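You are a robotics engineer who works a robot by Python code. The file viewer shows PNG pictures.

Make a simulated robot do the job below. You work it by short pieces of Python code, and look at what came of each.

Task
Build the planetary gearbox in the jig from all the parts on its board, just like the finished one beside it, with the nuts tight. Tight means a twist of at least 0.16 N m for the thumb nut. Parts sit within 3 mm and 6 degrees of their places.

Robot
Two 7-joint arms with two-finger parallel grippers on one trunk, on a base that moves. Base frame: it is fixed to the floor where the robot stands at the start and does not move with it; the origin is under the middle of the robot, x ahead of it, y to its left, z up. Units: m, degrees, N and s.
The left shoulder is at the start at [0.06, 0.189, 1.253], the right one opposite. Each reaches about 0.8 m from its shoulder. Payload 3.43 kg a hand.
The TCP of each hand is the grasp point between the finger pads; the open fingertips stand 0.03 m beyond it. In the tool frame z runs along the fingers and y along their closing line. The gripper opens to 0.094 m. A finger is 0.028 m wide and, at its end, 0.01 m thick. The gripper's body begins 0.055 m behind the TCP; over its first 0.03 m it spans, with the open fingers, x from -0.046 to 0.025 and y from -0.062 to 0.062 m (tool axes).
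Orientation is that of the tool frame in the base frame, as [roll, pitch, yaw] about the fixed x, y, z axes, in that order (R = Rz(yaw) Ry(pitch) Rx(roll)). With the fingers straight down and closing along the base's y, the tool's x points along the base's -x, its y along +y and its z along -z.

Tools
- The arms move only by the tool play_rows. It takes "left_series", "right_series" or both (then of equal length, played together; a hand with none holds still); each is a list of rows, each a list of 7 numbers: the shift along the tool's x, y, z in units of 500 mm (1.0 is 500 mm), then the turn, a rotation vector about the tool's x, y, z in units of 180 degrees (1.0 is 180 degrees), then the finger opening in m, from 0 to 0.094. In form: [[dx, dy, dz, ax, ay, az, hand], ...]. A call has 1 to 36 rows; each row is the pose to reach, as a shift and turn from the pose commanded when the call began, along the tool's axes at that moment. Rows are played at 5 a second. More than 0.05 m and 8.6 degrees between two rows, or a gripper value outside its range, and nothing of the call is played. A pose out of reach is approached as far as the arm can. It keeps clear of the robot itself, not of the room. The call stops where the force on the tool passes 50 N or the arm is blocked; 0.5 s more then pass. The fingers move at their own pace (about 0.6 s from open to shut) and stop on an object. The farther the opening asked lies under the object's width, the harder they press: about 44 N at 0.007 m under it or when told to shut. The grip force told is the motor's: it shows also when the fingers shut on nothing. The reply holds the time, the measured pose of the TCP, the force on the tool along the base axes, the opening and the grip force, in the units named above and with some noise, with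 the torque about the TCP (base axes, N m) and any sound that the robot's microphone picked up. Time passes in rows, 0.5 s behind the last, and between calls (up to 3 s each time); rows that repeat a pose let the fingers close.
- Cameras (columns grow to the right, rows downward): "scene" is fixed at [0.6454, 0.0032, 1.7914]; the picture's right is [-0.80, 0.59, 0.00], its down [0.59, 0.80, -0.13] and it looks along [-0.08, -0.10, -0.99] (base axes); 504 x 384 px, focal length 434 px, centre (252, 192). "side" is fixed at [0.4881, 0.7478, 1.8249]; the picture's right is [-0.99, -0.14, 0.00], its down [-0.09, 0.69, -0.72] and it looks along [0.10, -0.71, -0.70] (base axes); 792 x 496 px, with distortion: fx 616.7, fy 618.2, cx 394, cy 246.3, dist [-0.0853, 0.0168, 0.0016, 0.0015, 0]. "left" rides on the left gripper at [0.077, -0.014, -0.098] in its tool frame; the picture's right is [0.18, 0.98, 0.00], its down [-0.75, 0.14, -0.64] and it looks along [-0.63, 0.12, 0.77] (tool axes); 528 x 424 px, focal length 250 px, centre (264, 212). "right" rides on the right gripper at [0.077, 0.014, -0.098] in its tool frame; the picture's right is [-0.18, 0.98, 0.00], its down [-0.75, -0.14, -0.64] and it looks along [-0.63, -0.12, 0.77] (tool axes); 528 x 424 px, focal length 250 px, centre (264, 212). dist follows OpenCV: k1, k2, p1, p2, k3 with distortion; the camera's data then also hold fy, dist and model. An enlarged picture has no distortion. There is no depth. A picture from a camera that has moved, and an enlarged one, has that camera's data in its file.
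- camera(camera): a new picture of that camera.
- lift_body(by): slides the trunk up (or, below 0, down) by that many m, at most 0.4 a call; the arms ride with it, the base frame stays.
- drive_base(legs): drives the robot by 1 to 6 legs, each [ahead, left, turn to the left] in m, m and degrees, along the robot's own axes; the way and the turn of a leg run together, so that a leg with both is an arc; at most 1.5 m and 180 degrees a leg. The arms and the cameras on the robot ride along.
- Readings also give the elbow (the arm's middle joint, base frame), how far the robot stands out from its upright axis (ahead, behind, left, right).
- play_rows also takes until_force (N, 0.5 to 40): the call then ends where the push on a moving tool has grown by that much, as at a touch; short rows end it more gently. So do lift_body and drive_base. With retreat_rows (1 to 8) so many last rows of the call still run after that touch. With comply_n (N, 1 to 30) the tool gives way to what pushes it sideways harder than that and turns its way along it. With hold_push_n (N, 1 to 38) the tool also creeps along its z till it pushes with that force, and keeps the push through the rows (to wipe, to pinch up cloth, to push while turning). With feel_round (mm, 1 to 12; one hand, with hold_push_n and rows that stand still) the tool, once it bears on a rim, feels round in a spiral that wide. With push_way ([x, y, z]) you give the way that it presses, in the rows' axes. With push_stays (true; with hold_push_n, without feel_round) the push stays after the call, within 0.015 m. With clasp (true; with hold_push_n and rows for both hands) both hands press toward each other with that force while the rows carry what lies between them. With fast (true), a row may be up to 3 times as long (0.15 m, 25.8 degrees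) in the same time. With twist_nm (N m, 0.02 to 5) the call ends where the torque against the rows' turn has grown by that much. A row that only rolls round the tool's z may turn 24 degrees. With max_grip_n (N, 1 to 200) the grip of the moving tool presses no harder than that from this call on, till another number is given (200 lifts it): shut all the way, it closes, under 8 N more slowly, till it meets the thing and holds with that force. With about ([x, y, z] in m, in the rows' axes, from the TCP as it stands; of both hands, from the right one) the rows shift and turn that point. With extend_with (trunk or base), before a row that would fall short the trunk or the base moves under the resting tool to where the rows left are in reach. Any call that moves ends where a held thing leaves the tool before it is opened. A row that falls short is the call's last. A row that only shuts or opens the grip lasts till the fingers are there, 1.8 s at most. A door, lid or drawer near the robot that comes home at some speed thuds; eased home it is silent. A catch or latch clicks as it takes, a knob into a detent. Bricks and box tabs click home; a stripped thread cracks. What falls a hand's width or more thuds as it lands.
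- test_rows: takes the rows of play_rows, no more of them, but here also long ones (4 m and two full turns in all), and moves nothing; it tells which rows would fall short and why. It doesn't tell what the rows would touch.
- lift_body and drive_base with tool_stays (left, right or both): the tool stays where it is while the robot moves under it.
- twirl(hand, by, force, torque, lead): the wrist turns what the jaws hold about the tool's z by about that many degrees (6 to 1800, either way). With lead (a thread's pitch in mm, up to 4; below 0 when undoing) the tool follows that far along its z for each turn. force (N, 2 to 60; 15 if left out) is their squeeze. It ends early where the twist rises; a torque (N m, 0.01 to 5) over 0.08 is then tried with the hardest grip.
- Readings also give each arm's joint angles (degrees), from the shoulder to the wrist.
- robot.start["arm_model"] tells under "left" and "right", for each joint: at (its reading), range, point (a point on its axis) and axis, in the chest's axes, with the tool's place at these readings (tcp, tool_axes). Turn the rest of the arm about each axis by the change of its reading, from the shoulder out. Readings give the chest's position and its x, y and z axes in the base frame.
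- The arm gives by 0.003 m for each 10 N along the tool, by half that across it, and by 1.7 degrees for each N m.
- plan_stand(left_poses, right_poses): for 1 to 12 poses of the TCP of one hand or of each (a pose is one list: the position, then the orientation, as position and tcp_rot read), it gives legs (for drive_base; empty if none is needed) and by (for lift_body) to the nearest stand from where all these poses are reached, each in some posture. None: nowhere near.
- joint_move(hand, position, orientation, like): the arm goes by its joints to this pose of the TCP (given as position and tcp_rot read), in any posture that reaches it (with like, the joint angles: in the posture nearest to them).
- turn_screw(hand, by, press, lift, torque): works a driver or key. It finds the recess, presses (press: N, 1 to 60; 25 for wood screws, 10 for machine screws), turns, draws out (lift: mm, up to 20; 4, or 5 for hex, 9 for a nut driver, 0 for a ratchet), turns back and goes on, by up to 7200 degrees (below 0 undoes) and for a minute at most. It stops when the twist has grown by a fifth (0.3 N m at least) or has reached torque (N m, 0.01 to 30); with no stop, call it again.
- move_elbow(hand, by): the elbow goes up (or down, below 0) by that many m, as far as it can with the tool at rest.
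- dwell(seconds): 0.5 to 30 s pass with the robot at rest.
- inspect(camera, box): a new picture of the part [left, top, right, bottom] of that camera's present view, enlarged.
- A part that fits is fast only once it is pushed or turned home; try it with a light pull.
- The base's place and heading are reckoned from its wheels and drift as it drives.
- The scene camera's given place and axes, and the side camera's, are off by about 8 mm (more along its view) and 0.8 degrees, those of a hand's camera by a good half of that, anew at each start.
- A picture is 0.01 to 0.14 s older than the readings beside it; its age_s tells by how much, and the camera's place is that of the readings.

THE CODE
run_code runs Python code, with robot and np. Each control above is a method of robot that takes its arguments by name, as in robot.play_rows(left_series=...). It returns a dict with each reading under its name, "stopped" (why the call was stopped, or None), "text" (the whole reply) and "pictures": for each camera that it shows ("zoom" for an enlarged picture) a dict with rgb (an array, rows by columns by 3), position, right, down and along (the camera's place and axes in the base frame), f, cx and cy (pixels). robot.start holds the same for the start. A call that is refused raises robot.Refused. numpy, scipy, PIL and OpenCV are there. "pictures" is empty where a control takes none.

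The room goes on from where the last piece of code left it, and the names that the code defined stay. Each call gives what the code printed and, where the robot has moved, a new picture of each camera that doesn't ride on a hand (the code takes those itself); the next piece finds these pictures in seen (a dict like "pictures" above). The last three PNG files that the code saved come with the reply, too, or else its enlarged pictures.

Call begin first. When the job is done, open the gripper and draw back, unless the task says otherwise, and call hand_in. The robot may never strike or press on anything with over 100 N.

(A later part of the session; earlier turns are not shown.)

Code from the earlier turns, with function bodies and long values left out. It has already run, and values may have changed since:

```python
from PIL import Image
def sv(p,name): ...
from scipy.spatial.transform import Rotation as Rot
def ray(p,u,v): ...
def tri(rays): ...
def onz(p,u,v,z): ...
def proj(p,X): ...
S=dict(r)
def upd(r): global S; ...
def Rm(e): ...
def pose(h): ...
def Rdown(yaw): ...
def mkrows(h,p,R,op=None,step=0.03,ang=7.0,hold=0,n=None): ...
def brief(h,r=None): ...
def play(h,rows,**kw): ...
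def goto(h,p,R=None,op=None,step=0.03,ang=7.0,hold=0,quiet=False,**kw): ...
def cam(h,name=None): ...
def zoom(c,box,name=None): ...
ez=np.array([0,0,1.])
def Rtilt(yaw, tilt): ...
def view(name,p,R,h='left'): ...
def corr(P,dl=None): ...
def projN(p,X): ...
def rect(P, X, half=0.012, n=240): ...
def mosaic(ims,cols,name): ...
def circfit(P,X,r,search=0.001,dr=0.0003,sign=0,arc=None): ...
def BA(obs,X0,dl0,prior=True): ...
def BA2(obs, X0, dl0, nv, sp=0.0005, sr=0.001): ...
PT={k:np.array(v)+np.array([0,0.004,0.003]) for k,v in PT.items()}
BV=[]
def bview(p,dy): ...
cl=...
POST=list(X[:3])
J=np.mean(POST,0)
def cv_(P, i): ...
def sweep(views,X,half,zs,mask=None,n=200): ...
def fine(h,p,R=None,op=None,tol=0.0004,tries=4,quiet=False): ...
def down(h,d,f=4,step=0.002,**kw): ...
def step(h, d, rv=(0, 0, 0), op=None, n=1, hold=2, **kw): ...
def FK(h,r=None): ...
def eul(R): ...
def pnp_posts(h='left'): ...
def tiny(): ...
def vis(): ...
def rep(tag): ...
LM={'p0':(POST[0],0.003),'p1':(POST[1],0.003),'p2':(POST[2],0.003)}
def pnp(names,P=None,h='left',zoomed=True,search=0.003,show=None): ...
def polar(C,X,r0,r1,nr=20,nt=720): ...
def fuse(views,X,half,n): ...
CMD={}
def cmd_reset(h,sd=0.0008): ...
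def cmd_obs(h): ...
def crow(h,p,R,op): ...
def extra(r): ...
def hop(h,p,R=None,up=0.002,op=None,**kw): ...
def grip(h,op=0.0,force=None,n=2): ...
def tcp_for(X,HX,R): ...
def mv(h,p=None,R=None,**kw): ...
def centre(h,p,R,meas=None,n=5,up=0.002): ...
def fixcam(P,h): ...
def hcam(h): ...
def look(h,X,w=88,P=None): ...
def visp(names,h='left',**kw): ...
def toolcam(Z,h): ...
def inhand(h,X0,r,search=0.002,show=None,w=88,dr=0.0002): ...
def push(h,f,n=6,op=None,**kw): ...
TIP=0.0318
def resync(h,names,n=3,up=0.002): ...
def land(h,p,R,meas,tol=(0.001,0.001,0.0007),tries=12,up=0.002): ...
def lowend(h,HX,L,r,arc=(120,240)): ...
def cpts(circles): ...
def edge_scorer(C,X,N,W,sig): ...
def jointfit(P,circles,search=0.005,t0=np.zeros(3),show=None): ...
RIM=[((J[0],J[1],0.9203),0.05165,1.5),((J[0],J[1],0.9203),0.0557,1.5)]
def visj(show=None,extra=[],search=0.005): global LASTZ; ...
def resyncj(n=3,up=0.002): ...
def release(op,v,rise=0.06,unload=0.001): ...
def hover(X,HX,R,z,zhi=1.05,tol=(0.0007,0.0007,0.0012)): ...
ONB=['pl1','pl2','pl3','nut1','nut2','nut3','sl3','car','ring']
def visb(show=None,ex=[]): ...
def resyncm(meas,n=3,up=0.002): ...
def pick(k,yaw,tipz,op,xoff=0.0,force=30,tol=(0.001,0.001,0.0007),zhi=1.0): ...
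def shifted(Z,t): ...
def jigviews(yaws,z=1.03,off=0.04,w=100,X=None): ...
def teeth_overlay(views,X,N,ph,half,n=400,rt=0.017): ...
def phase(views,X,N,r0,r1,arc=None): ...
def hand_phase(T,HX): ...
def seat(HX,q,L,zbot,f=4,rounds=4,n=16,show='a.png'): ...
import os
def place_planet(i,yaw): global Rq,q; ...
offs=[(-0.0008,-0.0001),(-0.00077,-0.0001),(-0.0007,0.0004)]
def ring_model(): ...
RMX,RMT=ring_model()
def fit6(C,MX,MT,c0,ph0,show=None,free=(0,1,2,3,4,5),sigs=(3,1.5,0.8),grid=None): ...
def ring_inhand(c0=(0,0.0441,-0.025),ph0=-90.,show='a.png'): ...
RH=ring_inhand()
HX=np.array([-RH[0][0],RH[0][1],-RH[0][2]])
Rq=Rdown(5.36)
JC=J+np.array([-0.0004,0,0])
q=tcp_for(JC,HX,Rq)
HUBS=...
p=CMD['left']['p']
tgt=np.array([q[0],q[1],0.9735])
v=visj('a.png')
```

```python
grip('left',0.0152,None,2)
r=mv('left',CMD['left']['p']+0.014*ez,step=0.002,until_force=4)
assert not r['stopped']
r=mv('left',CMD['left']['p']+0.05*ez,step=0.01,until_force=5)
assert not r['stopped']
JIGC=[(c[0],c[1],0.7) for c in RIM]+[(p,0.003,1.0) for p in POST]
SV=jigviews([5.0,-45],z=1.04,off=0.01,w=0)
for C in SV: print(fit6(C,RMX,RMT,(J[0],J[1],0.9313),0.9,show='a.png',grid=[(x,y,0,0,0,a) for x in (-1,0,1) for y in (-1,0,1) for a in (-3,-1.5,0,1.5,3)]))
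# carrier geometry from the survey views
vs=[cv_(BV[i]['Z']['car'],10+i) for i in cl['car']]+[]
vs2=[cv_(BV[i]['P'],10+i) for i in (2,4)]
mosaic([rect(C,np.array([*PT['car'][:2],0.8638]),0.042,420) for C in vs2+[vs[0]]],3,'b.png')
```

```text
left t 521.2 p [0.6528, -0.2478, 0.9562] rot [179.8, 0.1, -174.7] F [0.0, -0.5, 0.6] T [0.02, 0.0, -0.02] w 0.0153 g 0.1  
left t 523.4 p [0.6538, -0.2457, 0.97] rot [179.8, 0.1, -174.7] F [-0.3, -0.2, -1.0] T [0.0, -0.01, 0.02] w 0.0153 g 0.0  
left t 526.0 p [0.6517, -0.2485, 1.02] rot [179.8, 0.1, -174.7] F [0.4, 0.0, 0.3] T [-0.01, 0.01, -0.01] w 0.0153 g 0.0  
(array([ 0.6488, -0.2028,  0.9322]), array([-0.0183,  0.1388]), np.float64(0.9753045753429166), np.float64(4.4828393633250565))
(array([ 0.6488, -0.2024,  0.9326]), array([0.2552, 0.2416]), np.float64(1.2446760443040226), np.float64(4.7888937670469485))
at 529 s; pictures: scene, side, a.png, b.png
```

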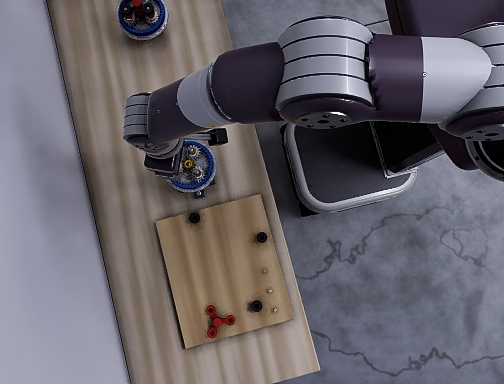

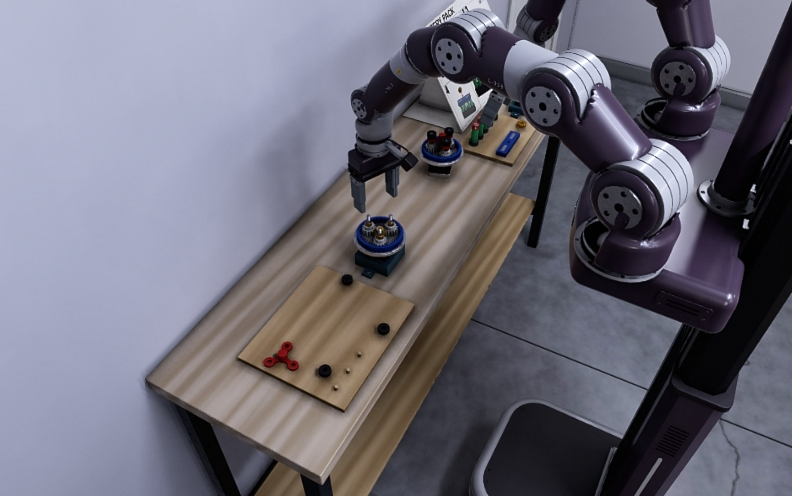

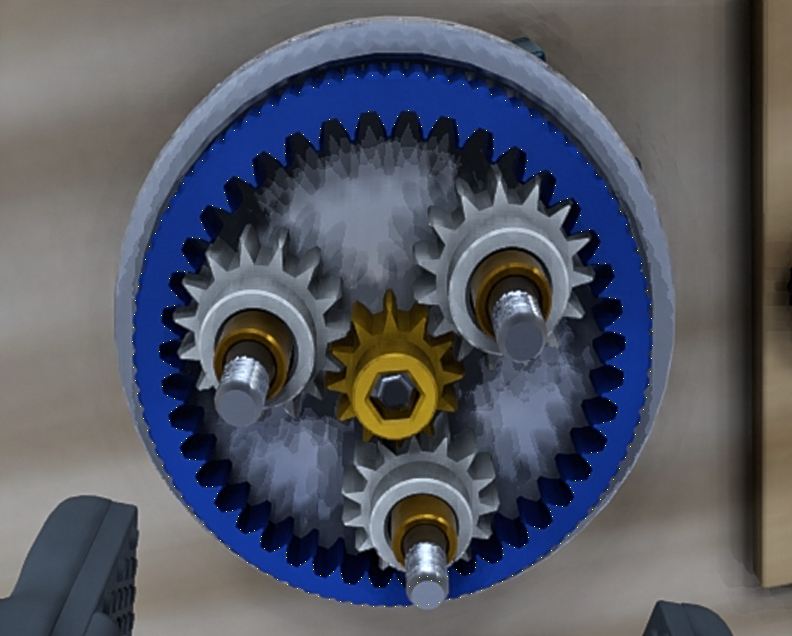

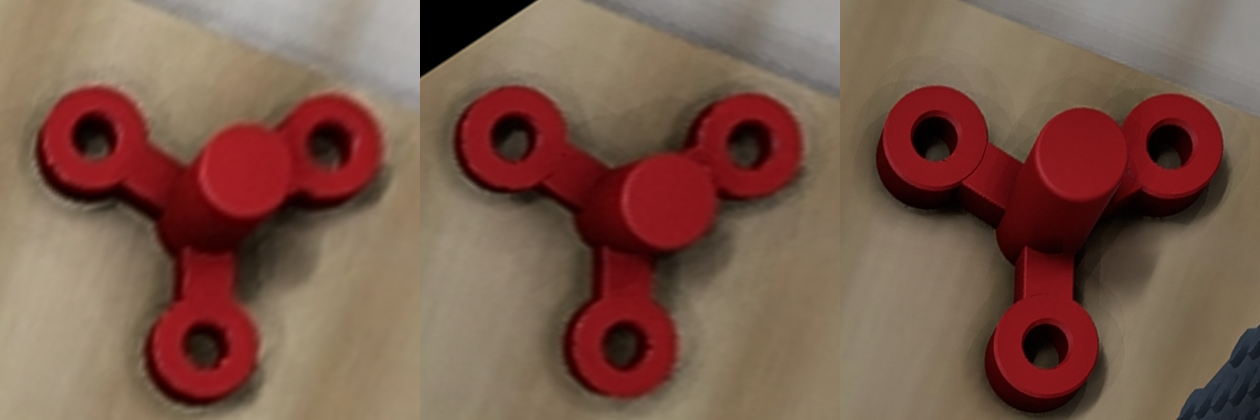

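```python
def circ_model(cs):
    X=[];T=[]
    for c,r in cs:
        th=np.linspace(0,2*np.pi,int(max(30,2*np.pi*r/0.0008)),endpoint=False)
        X.append(np.array(c)+r*np.stack([np.cos(th),np.sin(th),0*th],1)); T.append(np.stack([-np.sin(th),np.cos(th),0*th],1))
    return np.vstack(X),np.vstack(T)
C=vs[0]
eyes=[]
for a in (28.2,148.2,268.2):
    X=np.array([*PT['car'][:2],0.8638])+0.027*np.array([np.cos(np.radians(a)),np.sin(np.radians(a)),0])
    o=circfit(C,X,0.0103,0.001,0.0004); i_=circfit(C,X,0.0045,0.001,0.0003); eyes.append(o[0]); print(o,i_)
ec=np.mean(eyes,0); print(ec,[np.degrees(np.arctan2(*(e-ec)[1::-1])) for e in eyes],[np.linalg.norm(e-ec) for e in eyes])
E3=[0.02705*np.array([np.cos(a),np.sin(a),0]) for a in np.radians([0,120,240])]
CMX,CMT=circ_model([(e,0.0104) for e in E3]+[(e,0.0046) for e in E3]+[((0,0,0.0142),0.0087)])
mv('left',(0.72,0.0,1.02),Rdown(28.2),quiet=True)
HX,T=pick('car',28.2,0.8667,0.032,xoff=0.008,force=40,zhi=0.97)
def car_inhand(HX,show='c.png'):
    P=hcam('left'); p,R=P['tcp']; Z=look('left',p+R@(HX+np.array([0.005,0,0.012])),w=150,P=P); T=toolcam(Z,'left')
    return fit6(T,CMX,CMT,(-HX[0],HX[1],-HX[2]-0.0142),0.0,show=show,grid=[(x,y,0,0,0,a) for x in (-1,0,1) for y in (-1,0,1) for a in (-3,-1.5,0,1.5,3)])
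CH=car_inhand(HX); print(CH); os.remove('a.png')
```

```text
(array([0.8179, 0.1097, 0.8638]), np.float64(0.01051435841694312), np.float64(2.8641452748906575)) (array([0.8177, 0.1096, 0.8638]), np.float64(0.004496653085844716), np.float64(2.778824164743143))
(array([0.7708, 0.1113, 0.8638]), np.float64(0.010497758691953718), np.float64(3.353037621622783)) (array([0.7708, 0.1111, 0.8638]), np.float64(0.004504766821385121), np.float64(2.8421255709225104))
(array([0.793 , 0.0698, 0.8638]), np.float64(0.010550540999718546), np.float64(3.003740589891875)) (array([0.7929, 0.0696, 0.8638]), np.float64(0.0045120875739892985), np.float64(2.958521133915086))
[0.7939 0.0969 0.8638] [np.float64(28.034098100352328), np.float64(148.11500484055088), np.float64(-91.89223041841998)] [np.float64(0.027160129159900334), np.float64(0.027178288091105087), np.float64(0.027135981057233628)]
resync [[2.9, 0.6, -1.5], [3.3, 0.0, -1.1]]
landed [[1.0, -1.0, -0.2]]
left t 540.3 p [0.798, 0.0994, 0.8993] rot [179.9, 0.1, -151.8] F [0.7, 0.0, 1.1] T [0.03, -0.01, 0.01] w 0.0163 g 43.8  
moved at the grip [-0.4478  0.2602  0.4637]
expected [ 6.7436  0.5514 21.1376]
in hand [ 6.2589  0.6241 21.1376] 9.00078194342176
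left t 541.6 p [0.7978, 0.1002, 0.9295] rot [179.9, 0.1, -151.8] F [0.2, -0.9, -0.7] T [-0.01, -0.02, 0.01] w 0.0163 g 44.7  
in hand [ 6.2387  0.3794 21.1376] 8.798355035745521
(array([-0.0071,  0.0001, -0.0339]), array([-0.1551,  0.0027]), np.float64(-0.1750620943579843), np.float64(3.3830026683268803))
at 542 s; pictures: scene, side, b.png, c.png
```

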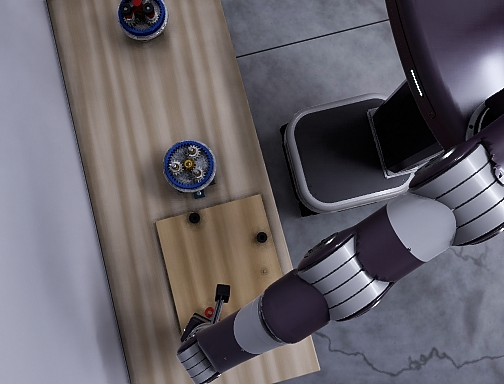

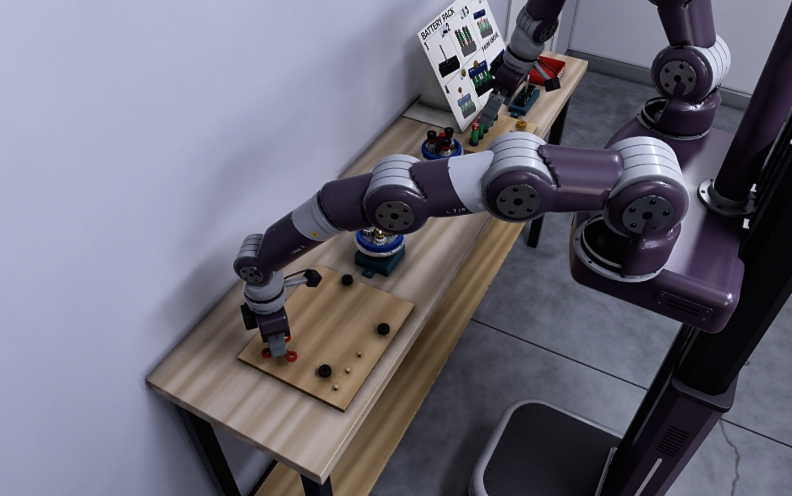

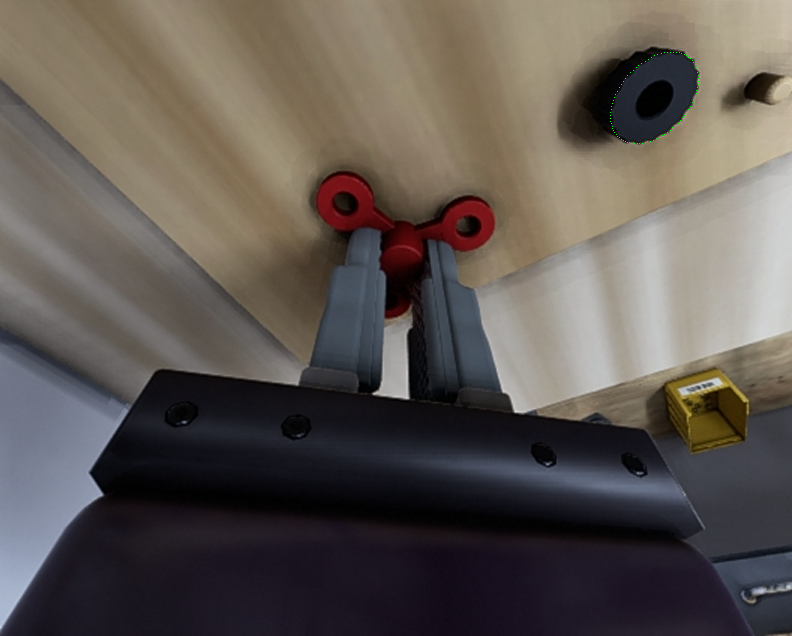

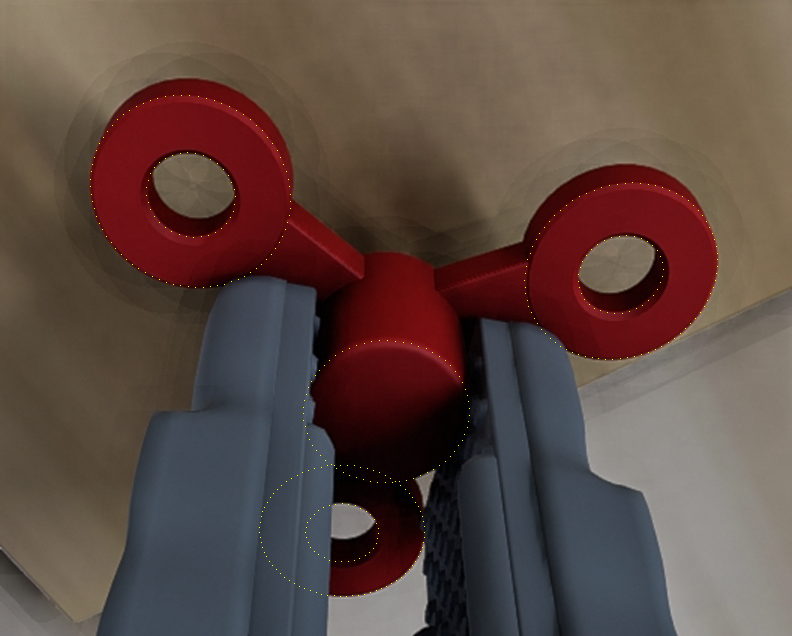

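```python
HX=np.array([0.0068,0.0001,0.0345]); Rq=Rdown(-21.15); q=tcp_for(J,HX,Rq)
JIGC=[(c[0],c[1],1.0) for c in RIM]+[(p,0.003,0.7) for p in POST]+[((0.6488,-0.2026,0.9324),0.04955,1.0)]
v=hover(J,HX,Rq,1.0115,tol=(0.0005,0.0005,0.0012))
visj('a.png')
```

```text
resync [[2.0, -0.9, 1.6], [0.3, -0.8, 0.4], [1.8, -1.0, 1.9]]
landed [[0.5, -1.1, 0.8], [0.9, -0.0, 0.7], [1.3, -0.8, 0.4], [1.2, -0.6, 1.9], [0.7, -0.4, -0.0], [-0.3, 1.2, 1.3], [0.3, 0.2, 0.5]]
at 556 s; pictures: scene, side, a.png
```

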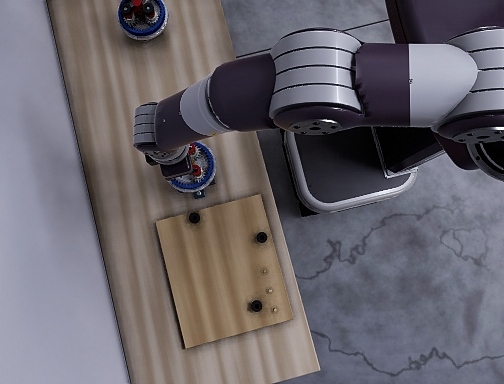

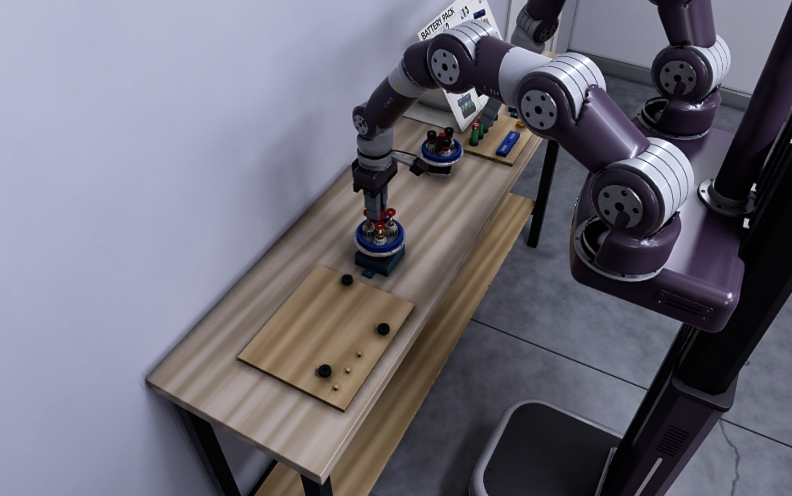

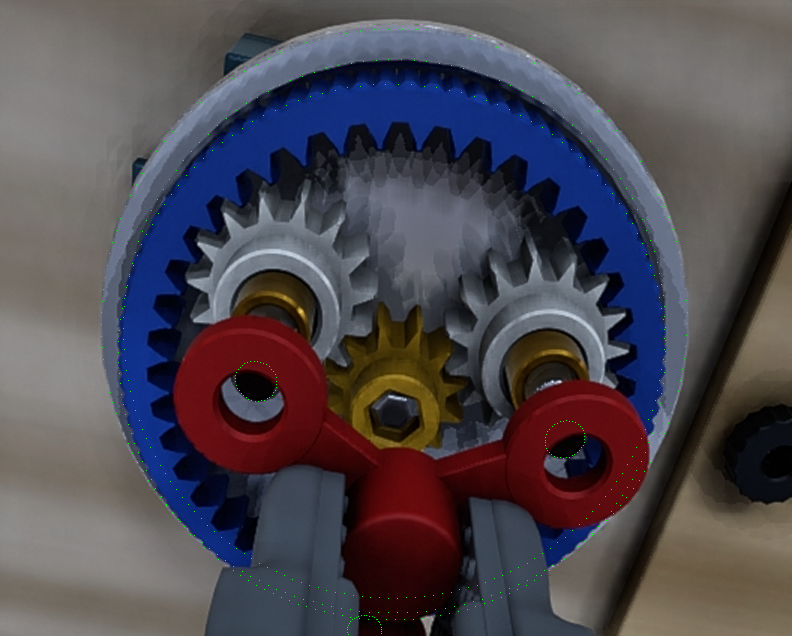

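```python
v=seat(HX,q,0.0058,0.948,n=16)
print(car_inhand(np.array([0.0063,0.0002,0.0211]),show='b.png'))
```

```text
left t 559.6 p [0.6558, -0.2048, 0.989] rot [179.9, 0.1, 158.9] F [1.4, -0.3, 2.8] T [0.06, -0.05, -0.02] w 0.0163 g 44.0  
[]
off [ 0.37 -0.09] bottom 0.9477
(array([-0.0067, -0.0003, -0.0338]), array([1.6437, 0.1679]), np.float64(0.014945641701792502), np.float64(2.2969399504642185))
at 560 s; pictures: scene, side, a.png, b.png
```

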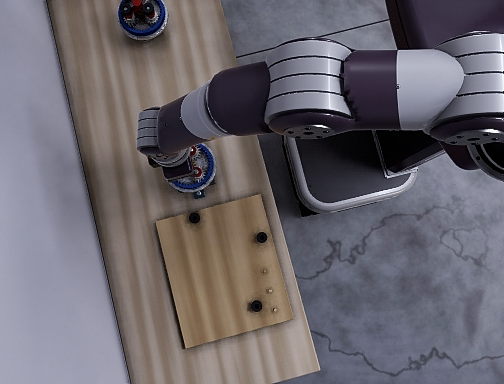

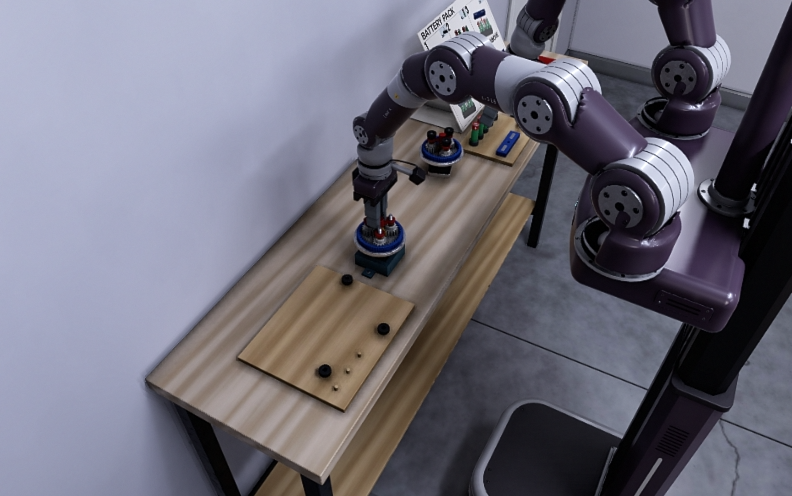

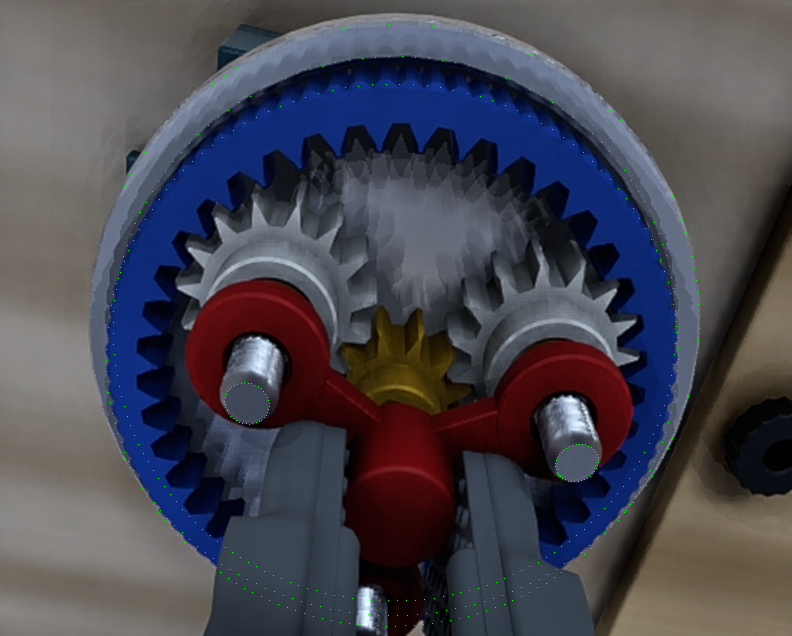

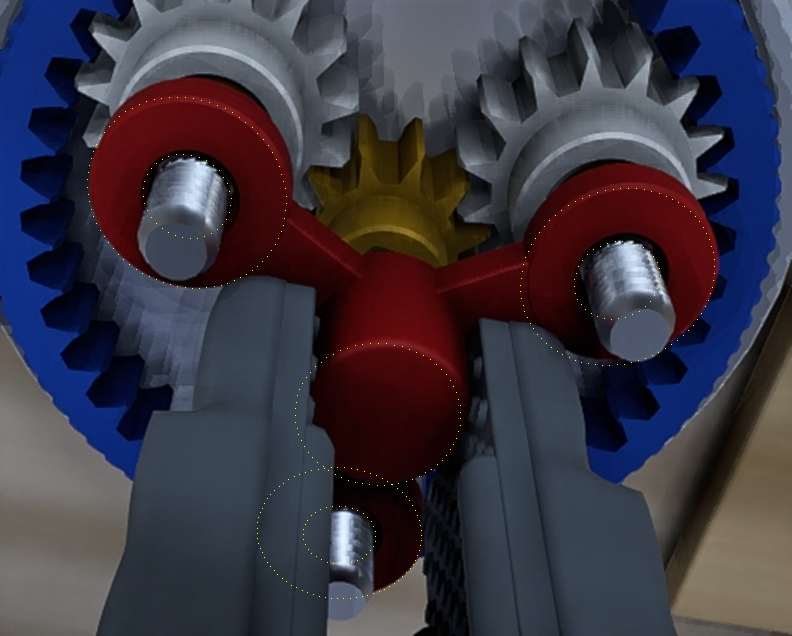

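```python
release(0.0215,v,rise=0.04)
SV=jigviews([-21.3],z=1.04,off=0.02,w=0)
print(fit6(SV[0],CMX,CMT,(J[0],J[1],0.954),-21.3,show='c.png',grid=[(0,0,z,0,0,0) for z in (-2,-1,0,1,2)]))
def visn(k):
    h='left'; P=hcam(h); X,rad=LM[k][:2]; Z=look(h,X,P=P)
    Xc,rr,sc=circfit(Z,X,rad,0.004,0); Xc,rr,sc=circfit(Z,Xc,rad,0.0005,0)
    return CMD[h]['p']+(X-Xc)
def pick_nut(k,yaw,depth=0.0055,force=25):
    h='left'; R=Rdown(yaw); X,rad=LM[k][:2]; g=X
    mv(h,(g[0],g[1],1.0),R,op=0.04,quiet=True)
    mv(h,(g[0],g[1],0.95),R,quiet=True)
    mv(h,(g[0],g[1],X[2]+TIP+0.006),R,quiet=True)
    CMD[h]['P']=CMD[h]['P']+0.0008**2
    centre(h,CMD[h]['p'],R,None,5)
    resyncm(lambda:visn(k),3)
    tgt=np.array([g[0],g[1],X[2]-depth+TIP])
    r=mv(h,tgt,R,step=0.006,until_force=8,quiet=True)
    if r['stopped']: raise RuntimeError('touched')
    v=land(h,tgt,R,lambda:visn(k),(0.0005,0.001,0.002))
    print('visb',(visb()-v)*1e3)
    grip(h,0.0,force,3)
    H0=R.T@(X-v); print('expected',H0*1e3); H0[1]=0.0002
    mv(h,CMD[h]['p']+0.03*ez,step=0.01)
    H,rr,T=inhand(h,H0,rad,0.0015,show='a.png'); print('in hand',H*1e3,rr*1e3)
    ONB.remove(k)
    return H,T
mv('left',(0.69,-0.12,1.04),quiet=True)
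HX,T=pick_nut('nut1',-50)
```

```text
left t 561.2 p [0.6544, -0.2055, 0.988] rot [179.9, 0.0, 158.9] F [0.3, 0.1, 0.6] T [-0.01, 0.0, -0.01] w 0.0214 g 0.1  
left t 563.4 p [0.6537, -0.2044, 1.0273] rot [179.9, 0.0, 158.9] F [-0.5, 1.0, 0.2] T [0.02, 0.01, 0.03] w 0.0214 g 0.1  
(array([ 0.6495, -0.2024,  0.9544]), array([-0.3182, -0.3623]), np.float64(-21.425403946929453), np.float64(3.8578646423066263))
resync [[-0.0, 0.9, 0.0], [-0.1, 1.1, 0.0], [-0.2, 0.1, 0.0]]
landed [[-0.0, -0.1, -0.0]]
visb [ 1.0463 -1.1143 -1.678 ]
left t 578.3 p [0.7057, -0.1115, 0.8994] rot [179.9, 0.1, 130.0] F [-0.1, 0.7, 0.3] T [-0.02, -0.02, 0.0] w 0.0229 g 22.0  
expected [ 0.0068  0.1004 26.3396]
left t 579.8 p [0.7062, -0.1134, 0.9306] rot [179.9, 0.0, 130.0] F [-0.7, 0.5, 0.3] T [-0.02, 0.0, -0.02] w 0.0229 g 21.6  
in hand [ 0.5266  0.3137 26.3396] 11.67340998250479
at 580 s; pictures: scene, side, c.png, a.png
```

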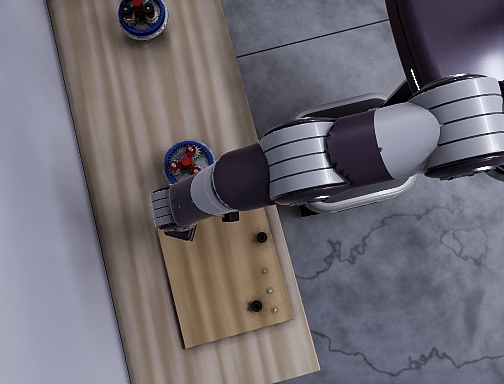

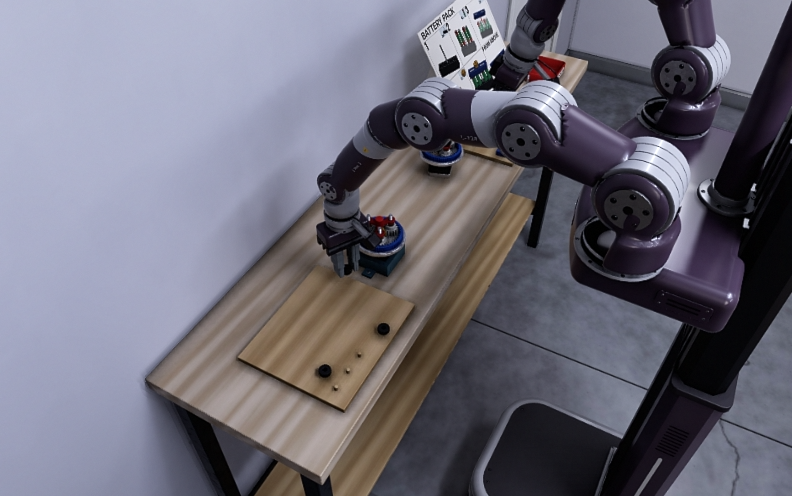

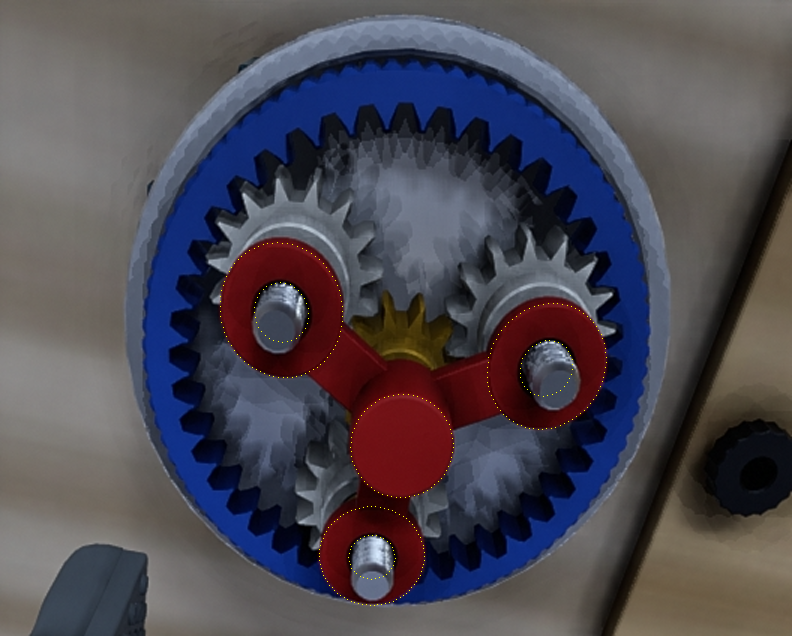

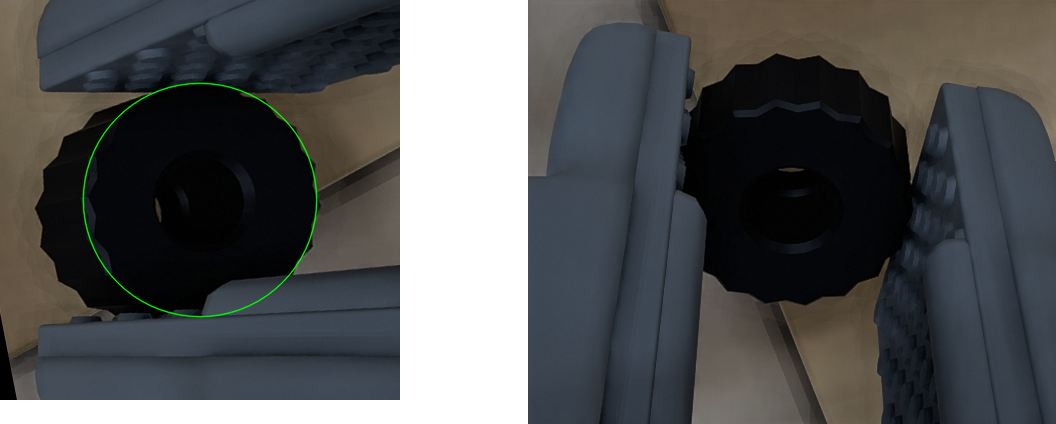

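```python
BOSS=np.array([0.6495,-0.2024,0.9686])
JIGC=[(c[0],c[1],1.0) for c in RIM]+[(p,0.003,0.7) for p in POST]+[((0.6488,-0.2026,0.9324),0.04955,1.0),(BOSS,0.0087,0.7)]
def yawnow(h='left'):
    R=CMD[h]['R']; return np.degrees(np.arctan2(-R[1,0],-R[0,0]))
p=CMD['left']['p']; mv('left',(p[0],p[1],1.04),quiet=True)
mv('left',(0.69,-0.10,1.05),Rdown(30),quiet=True)
Rq=Rdown(115); q=tcp_for(POST[2],HX,Rq)
def hover2(q,R,z,tol=(0.0005,0.0005,0.0012)):
    h='left'
    mv(h,(q[0],q[1],1.05),R,quiet=True); mv(h,(q[0],q[1],z+0.008),R,quiet=True)
    resyncj(3)
    tgt=np.array([q[0],q[1],z]); hop(h,tgt,R)
    return land(h,tgt,R,visj,tol=tol)
v=hover2(q,Rq,1.0125); print(S['left_joint angles'])
r=push('left',4,n=10)
v=visj('a.png'); print((v-q)[:2]*1e3,'nut top',v[2]-HX[2])
```

```text
resync [[0.2, -0.9, -0.2], [1.1, -0.2, -0.5], [0.5, -0.7, 0.3]]
landed [[0.8, 0.8, -0.5], [-0.2, 0.5, 0.1]]
[-14.6, 65.5, 15.3, 55.7, -0.4, 43.4, 152.1]
left t 594.0 p [0.6748, -0.2116, 1.0006] rot [179.7, 0.1, -64.8] F [0.0, 1.5, 4.3] T [0.03, 0.12, -0.01] w 0.0229 g 21.7  
[]
[-0.5707 -0.4823] nut top 0.9744277735616462
at 594 s; pictures: scene, side, a.png
```

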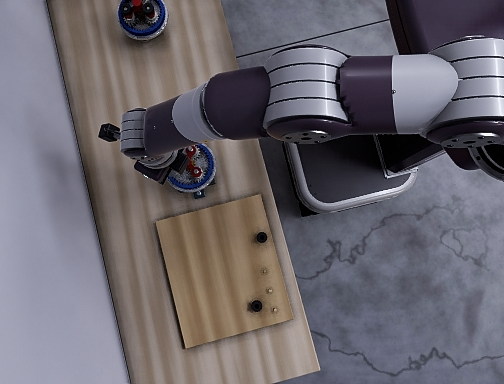

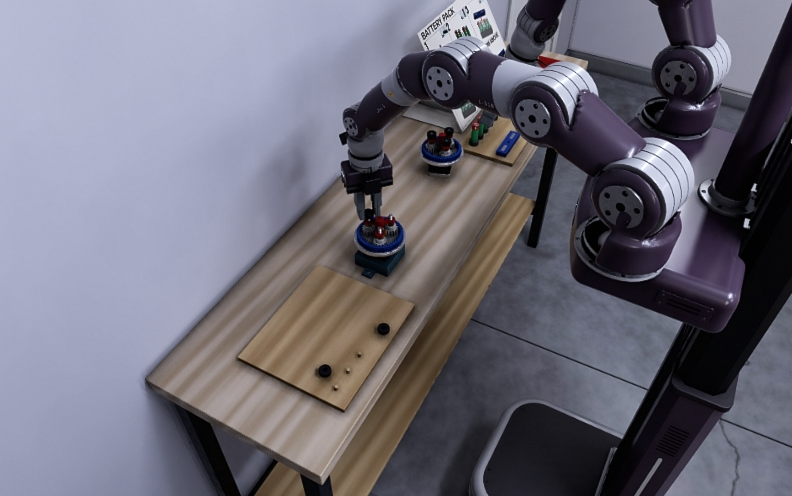

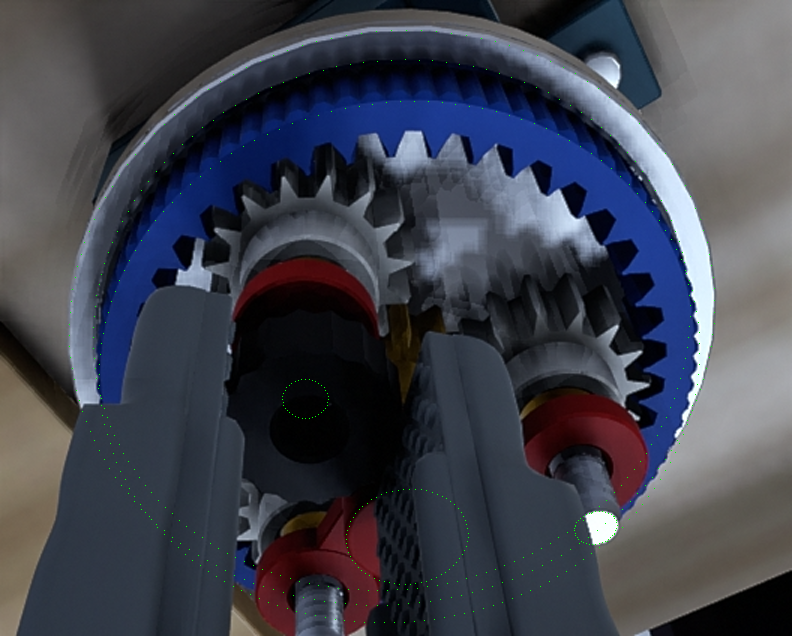

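```python
C=CMD['left']; C['p']=v.copy()
mv('left',(q[0],q[1],v[2]+0.0035),Rq,free=False)
resyncj(2,up=0.001)
Rq=Rdown(-21.3); q=tcp_for(POST[2],HX,Rq)
r=mv('left',(q[0],q[1],CMD['left']['p'][2]),Rq,ang=8,free=False,until_force=10)
v=visj(); print((v-q)[:2]*1e3,'nut top',v[2]-HX[2])
r=push('left',4,n=10)
v=visj('a.png'); print((v-q)[:2]*1e3,'nut top',v[2]-HX[2])
print(inhand('left',HX,0.0116,0.0015,show='b.png')[:2])
```

```text
left t 594.7 p [0.6739, -0.2115, 1.0029] rot [179.8, 0.0, -64.8] F [0.0, -0.1, 0.2] T [0.01, 0.02, -0.02] w 0.0229 g 21.4  
resync [[-0.1, -0.4, -1.9], [-0.3, -0.8, -1.3]]
left t 599.8 p [0.6749, -0.2108, 1.0009] rot [-179.8, -0.1, 158.8] F [0.7, 0.7, 0.0] T [-0.02, -0.01, -0.01] w 0.0229 g 21.7  
[0.4125 0.447 ] nut top 0.9757451928989755
left t 602.0 p [0.6741, -0.2125, 1.0001] rot [-179.8, 0.0, 158.9] F [-0.8, -1.9, 3.5] T [0.0, 0.0, 0.02] w 0.0229 g 21.0  
[]
[ 0.1709 -0.0863] nut top 0.9731926601891636
(array([0.0006, 0.0004, 0.0263]), np.float64(0.01175057597667047))
at 602 s; pictures: scene, side, a.png, b.png
```

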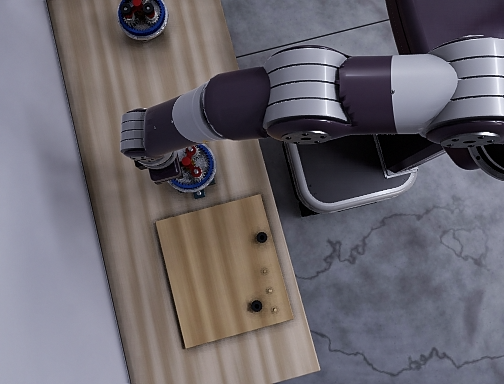

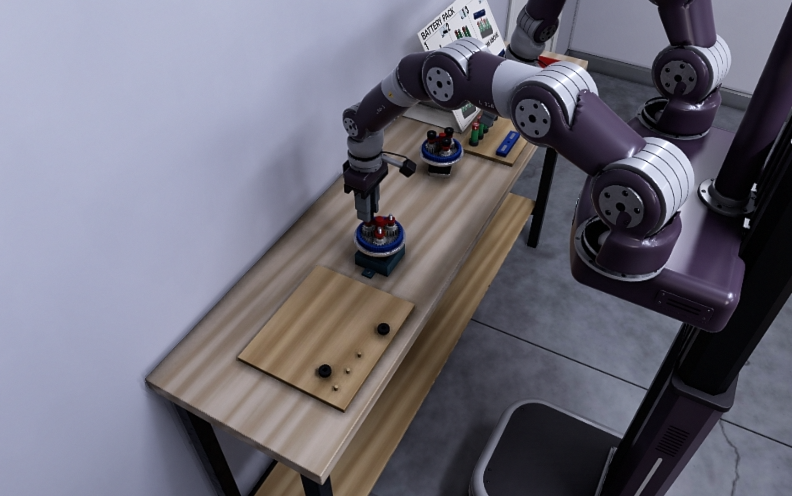

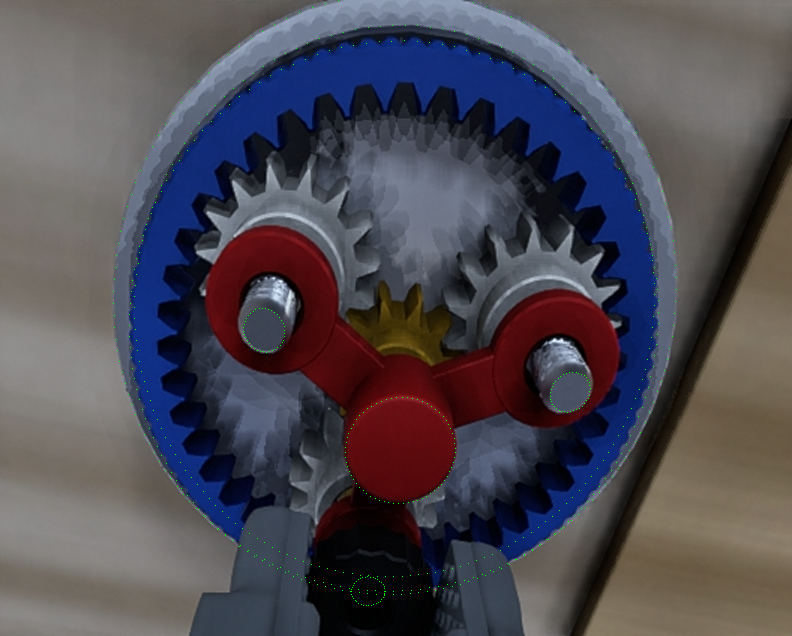

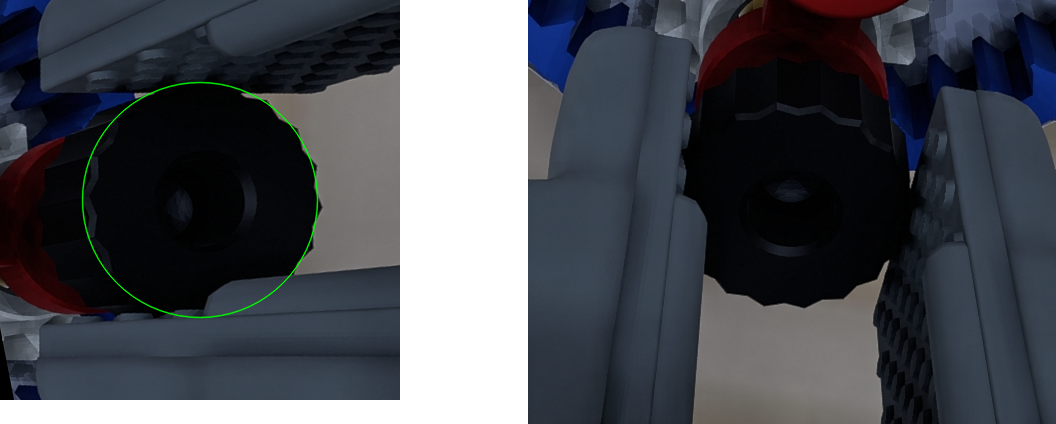

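```python
dirv=np.array([np.cos(np.radians(35)),np.sin(np.radians(35)),0])
pr=np.array([J[0],J[1],0.965])-0.19*dirv; Rr_=Rtilt(35,48)
print(pr,eul(Rr_),S['right_position'],S['right_joint angles'])
print(robot.plan_stand(right_poses=[[float(x) for x in list(pr)+list(eul(Rr_))]])['text'])
cmd_reset('right')
print(robot.test_rows(right_series=mkrows('right',pr,Rr_))['text'])
```

```text
[ 0.4936 -0.3112  0.965 ] [ 180.   48. -145.] [0.4168, -0.4478, 1.1194] [12.8, 26.0, 16.8, 122.5, 108.5, 3.8, -120.7]
legs: []
by: 0.0
every row is in reach
at 602 s; pictures: scene, side
```

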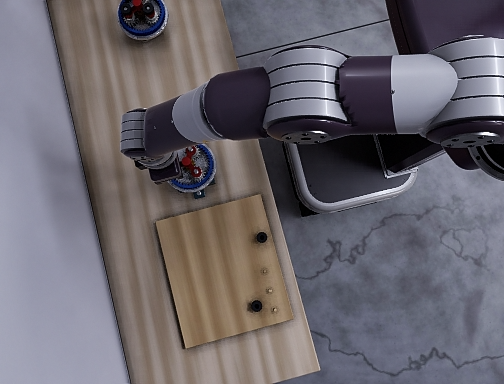

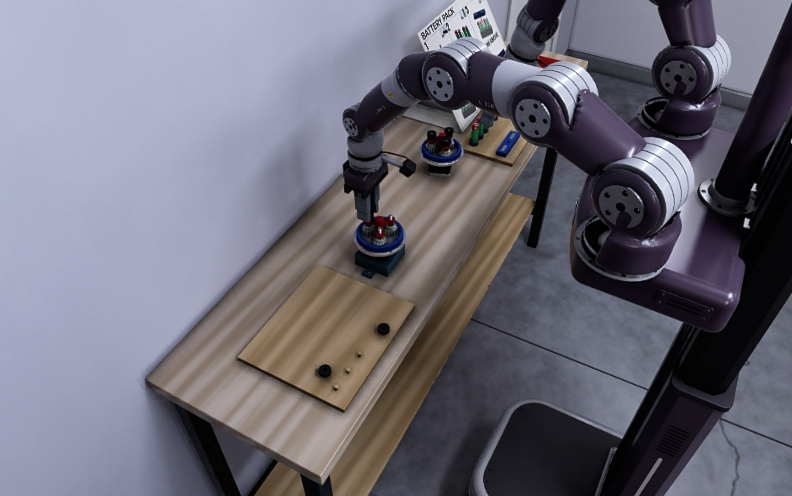

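```python
step('left',(0,0,0.001),hold=1); grip('left',0.031,None,2)
C=CMD['left']; C['p']=v.copy()
mv('left',v+0.02*ez,quiet=True)
r=goto('right',pr+0.04*ez,Rr_,step=0.02,ang=4,hold=2); extra(r)
r=goto('right',pr,Rr_,step=0.02,ang=4,hold=2); extra(r); print(S['right_joint angles'])
cmd_reset('right')
def sideview(name,w=88,X=None):
    P=hcam('right'); Z=look('right',np.array([J[0],J[1],0.955]) if X is None else X,w=w,P=P)
    im=Image.fromarray(Z['rgb']).rotate(180-8,Image.BICUBIC).resize((792,636),Image.LANCZOS)
    if name: im.save(name)
    return Z
RS=sideview('a.png',w=100)
```

```text
left t 603.3 p [0.6745, -0.2098, 0.9978] rot [-179.9, -0.1, 158.9] F [-0.8, -0.1, -0.2] T [0.0, -0.02, 0.0] w 0.0308 g 0.0  
right t 608.5 p [0.4919, -0.3116, 1.0045] rot [-179.9, 47.9, -144.7] F [0.6, -0.1, 0.3] T [0.0, 0.04, -0.01] w 0.0939 g 0.1  
[]
right t 609.4 p [0.4958, -0.3104, 0.966] rot [-179.7, 48.0, -144.8] F [0.0, 0.4, 0.4] T [0.0, 0.01, -0.02] w 0.0939 g 0.0  
[]
[7.5, 30.9, 78.5, 61.9, 107.8, 44.8, -169.3]
at 609 s; pictures: scene, side, a.png
```

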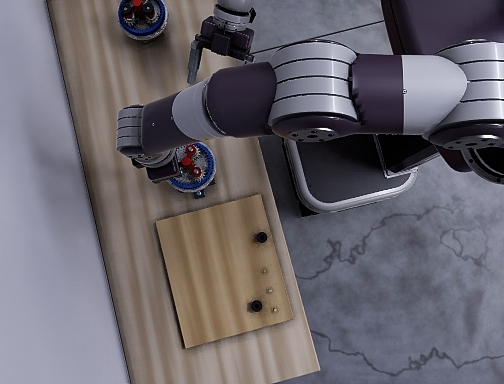

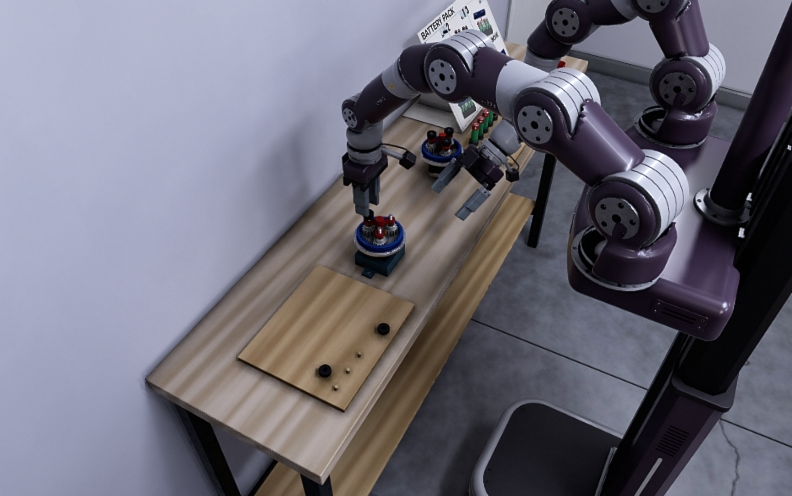

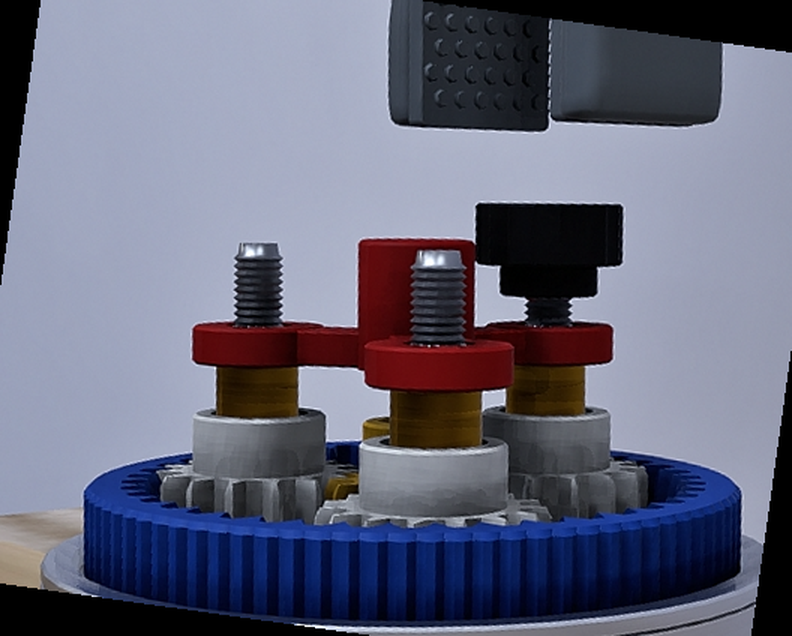

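```python
def yaw_read(h='left'):
    R=Rot.from_matrix([pose(h)[1],FK(h)[1]]).mean().as_matrix(); return np.degrees(np.arctan2(-R[1,0],-R[0,0]))
def stroke(i,yaw0,ztop,press=0.0012,span=25,force=12,tw=0.1,n=5):
    h='left'; p=np.array([POST[i][0],POST[i][1],ztop-0.007+TIP])
    r=mv(h,p,Rdown(yaw0+span),op=0.0305,ang=8.4,hold=1,quiet=True,until_force=10)
    if r['stopped']: raise RuntimeError('touched on the way back')
    r=play(h,[[0,0,0,0,0,0,0.0]]*2,max_grip_n=force); w=S['left_gripper_width']; g=S['left_finger_force']
    rows=[[0,0,(press+0.00017*k/n)/0.5,0,0,2*span*k/n/180,0.0] for k in range(1,n+1)]
    r=play(h,rows,twist_nm=tw); C=CMD[h]
    out=dict(w=w,g=g,F=S['left_force'],Tz=S['left_wrist_torque'][2],yaw=round(yaw_read(),1),stop=r['stopped'])
    if r['stopped']:
        C['R']=Rdown(yaw_read()); C['p']=p-press*ez; C['P']=C['P']+0.0005**2; extra(r)
    else:
        C['R']=Rdown(yaw0-span); C['p']=p-(press+0.00017)*ez
        other=[l for l in r['text'].split('\n') if 'sound' in l or 'hear' in l or 'short' in l]
        if other: print(other)
    play(h,[[0,0,0,0,0,0,0.0305]]*1)
    return out
mv('left',(POST[2][0],POST[2][1],1.010),Rdown(-21.3),quiet=True); resyncj(3)
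zt=0.9744
for k in range(8):
    o=stroke(2,-21.3,zt); print(o)
    if o['stop']: break
mv('left',(POST[2][0],POST[2][1],1.015),Rdown(-21.3),quiet=True)
RS=sideview('a.png',w=100)
```

```text
resync [[-0.4, -0.7, -0.2], [0.5, -0.5, -0.2], [0.8, 0.2, -0.5]]
{'w': 0.0235, 'g': 7.6, 'F': [0.5, -3.3, 0.4], 'Tz': 0.03, 'yaw': np.float64(-46.7), 'stop': None}
{'w': 0.0231, 'g': 7.2, 'F': [-1.2, -0.1, 2.6], 'Tz': 0.03, 'yaw': np.float64(-46.5), 'stop': None}
{'w': 0.023, 'g': 8.8, 'F': [-2.2, -0.3, 3.2], 'Tz': 0.04, 'yaw': np.float64(-46.4), 'stop': None}
{'w': 0.0234, 'g': 10.6, 'F': [3.2, -1.1, 2.4], 'Tz': 0.02, 'yaw': np.float64(-46.6), 'stop': None}
{'w': 0.0222, 'g': 12.7, 'F': [0.0, -2.7, 4.1], 'Tz': 0.04, 'yaw': np.float64(-46.4), 'stop': None}
{'w': 0.0233, 'g': 10.9, 'F': [-0.2, -2.0, 0.6], 'Tz': 0.03, 'yaw': np.float64(-46.6), 'stop': None}
{'w': 0.0233, 'g': 8.1, 'F': [-1.1, 1.1, 4.0], 'Tz': 0.01, 'yaw': np.float64(-46.3), 'stop': None}
{'w': 0.0228, 'g': 7.7, 'F': [1.9, 0.4, 3.0], 'Tz': 0.02, 'yaw': np.float64(-46.4), 'stop': None}
at 653 s; pictures: scene, side, a.png
```

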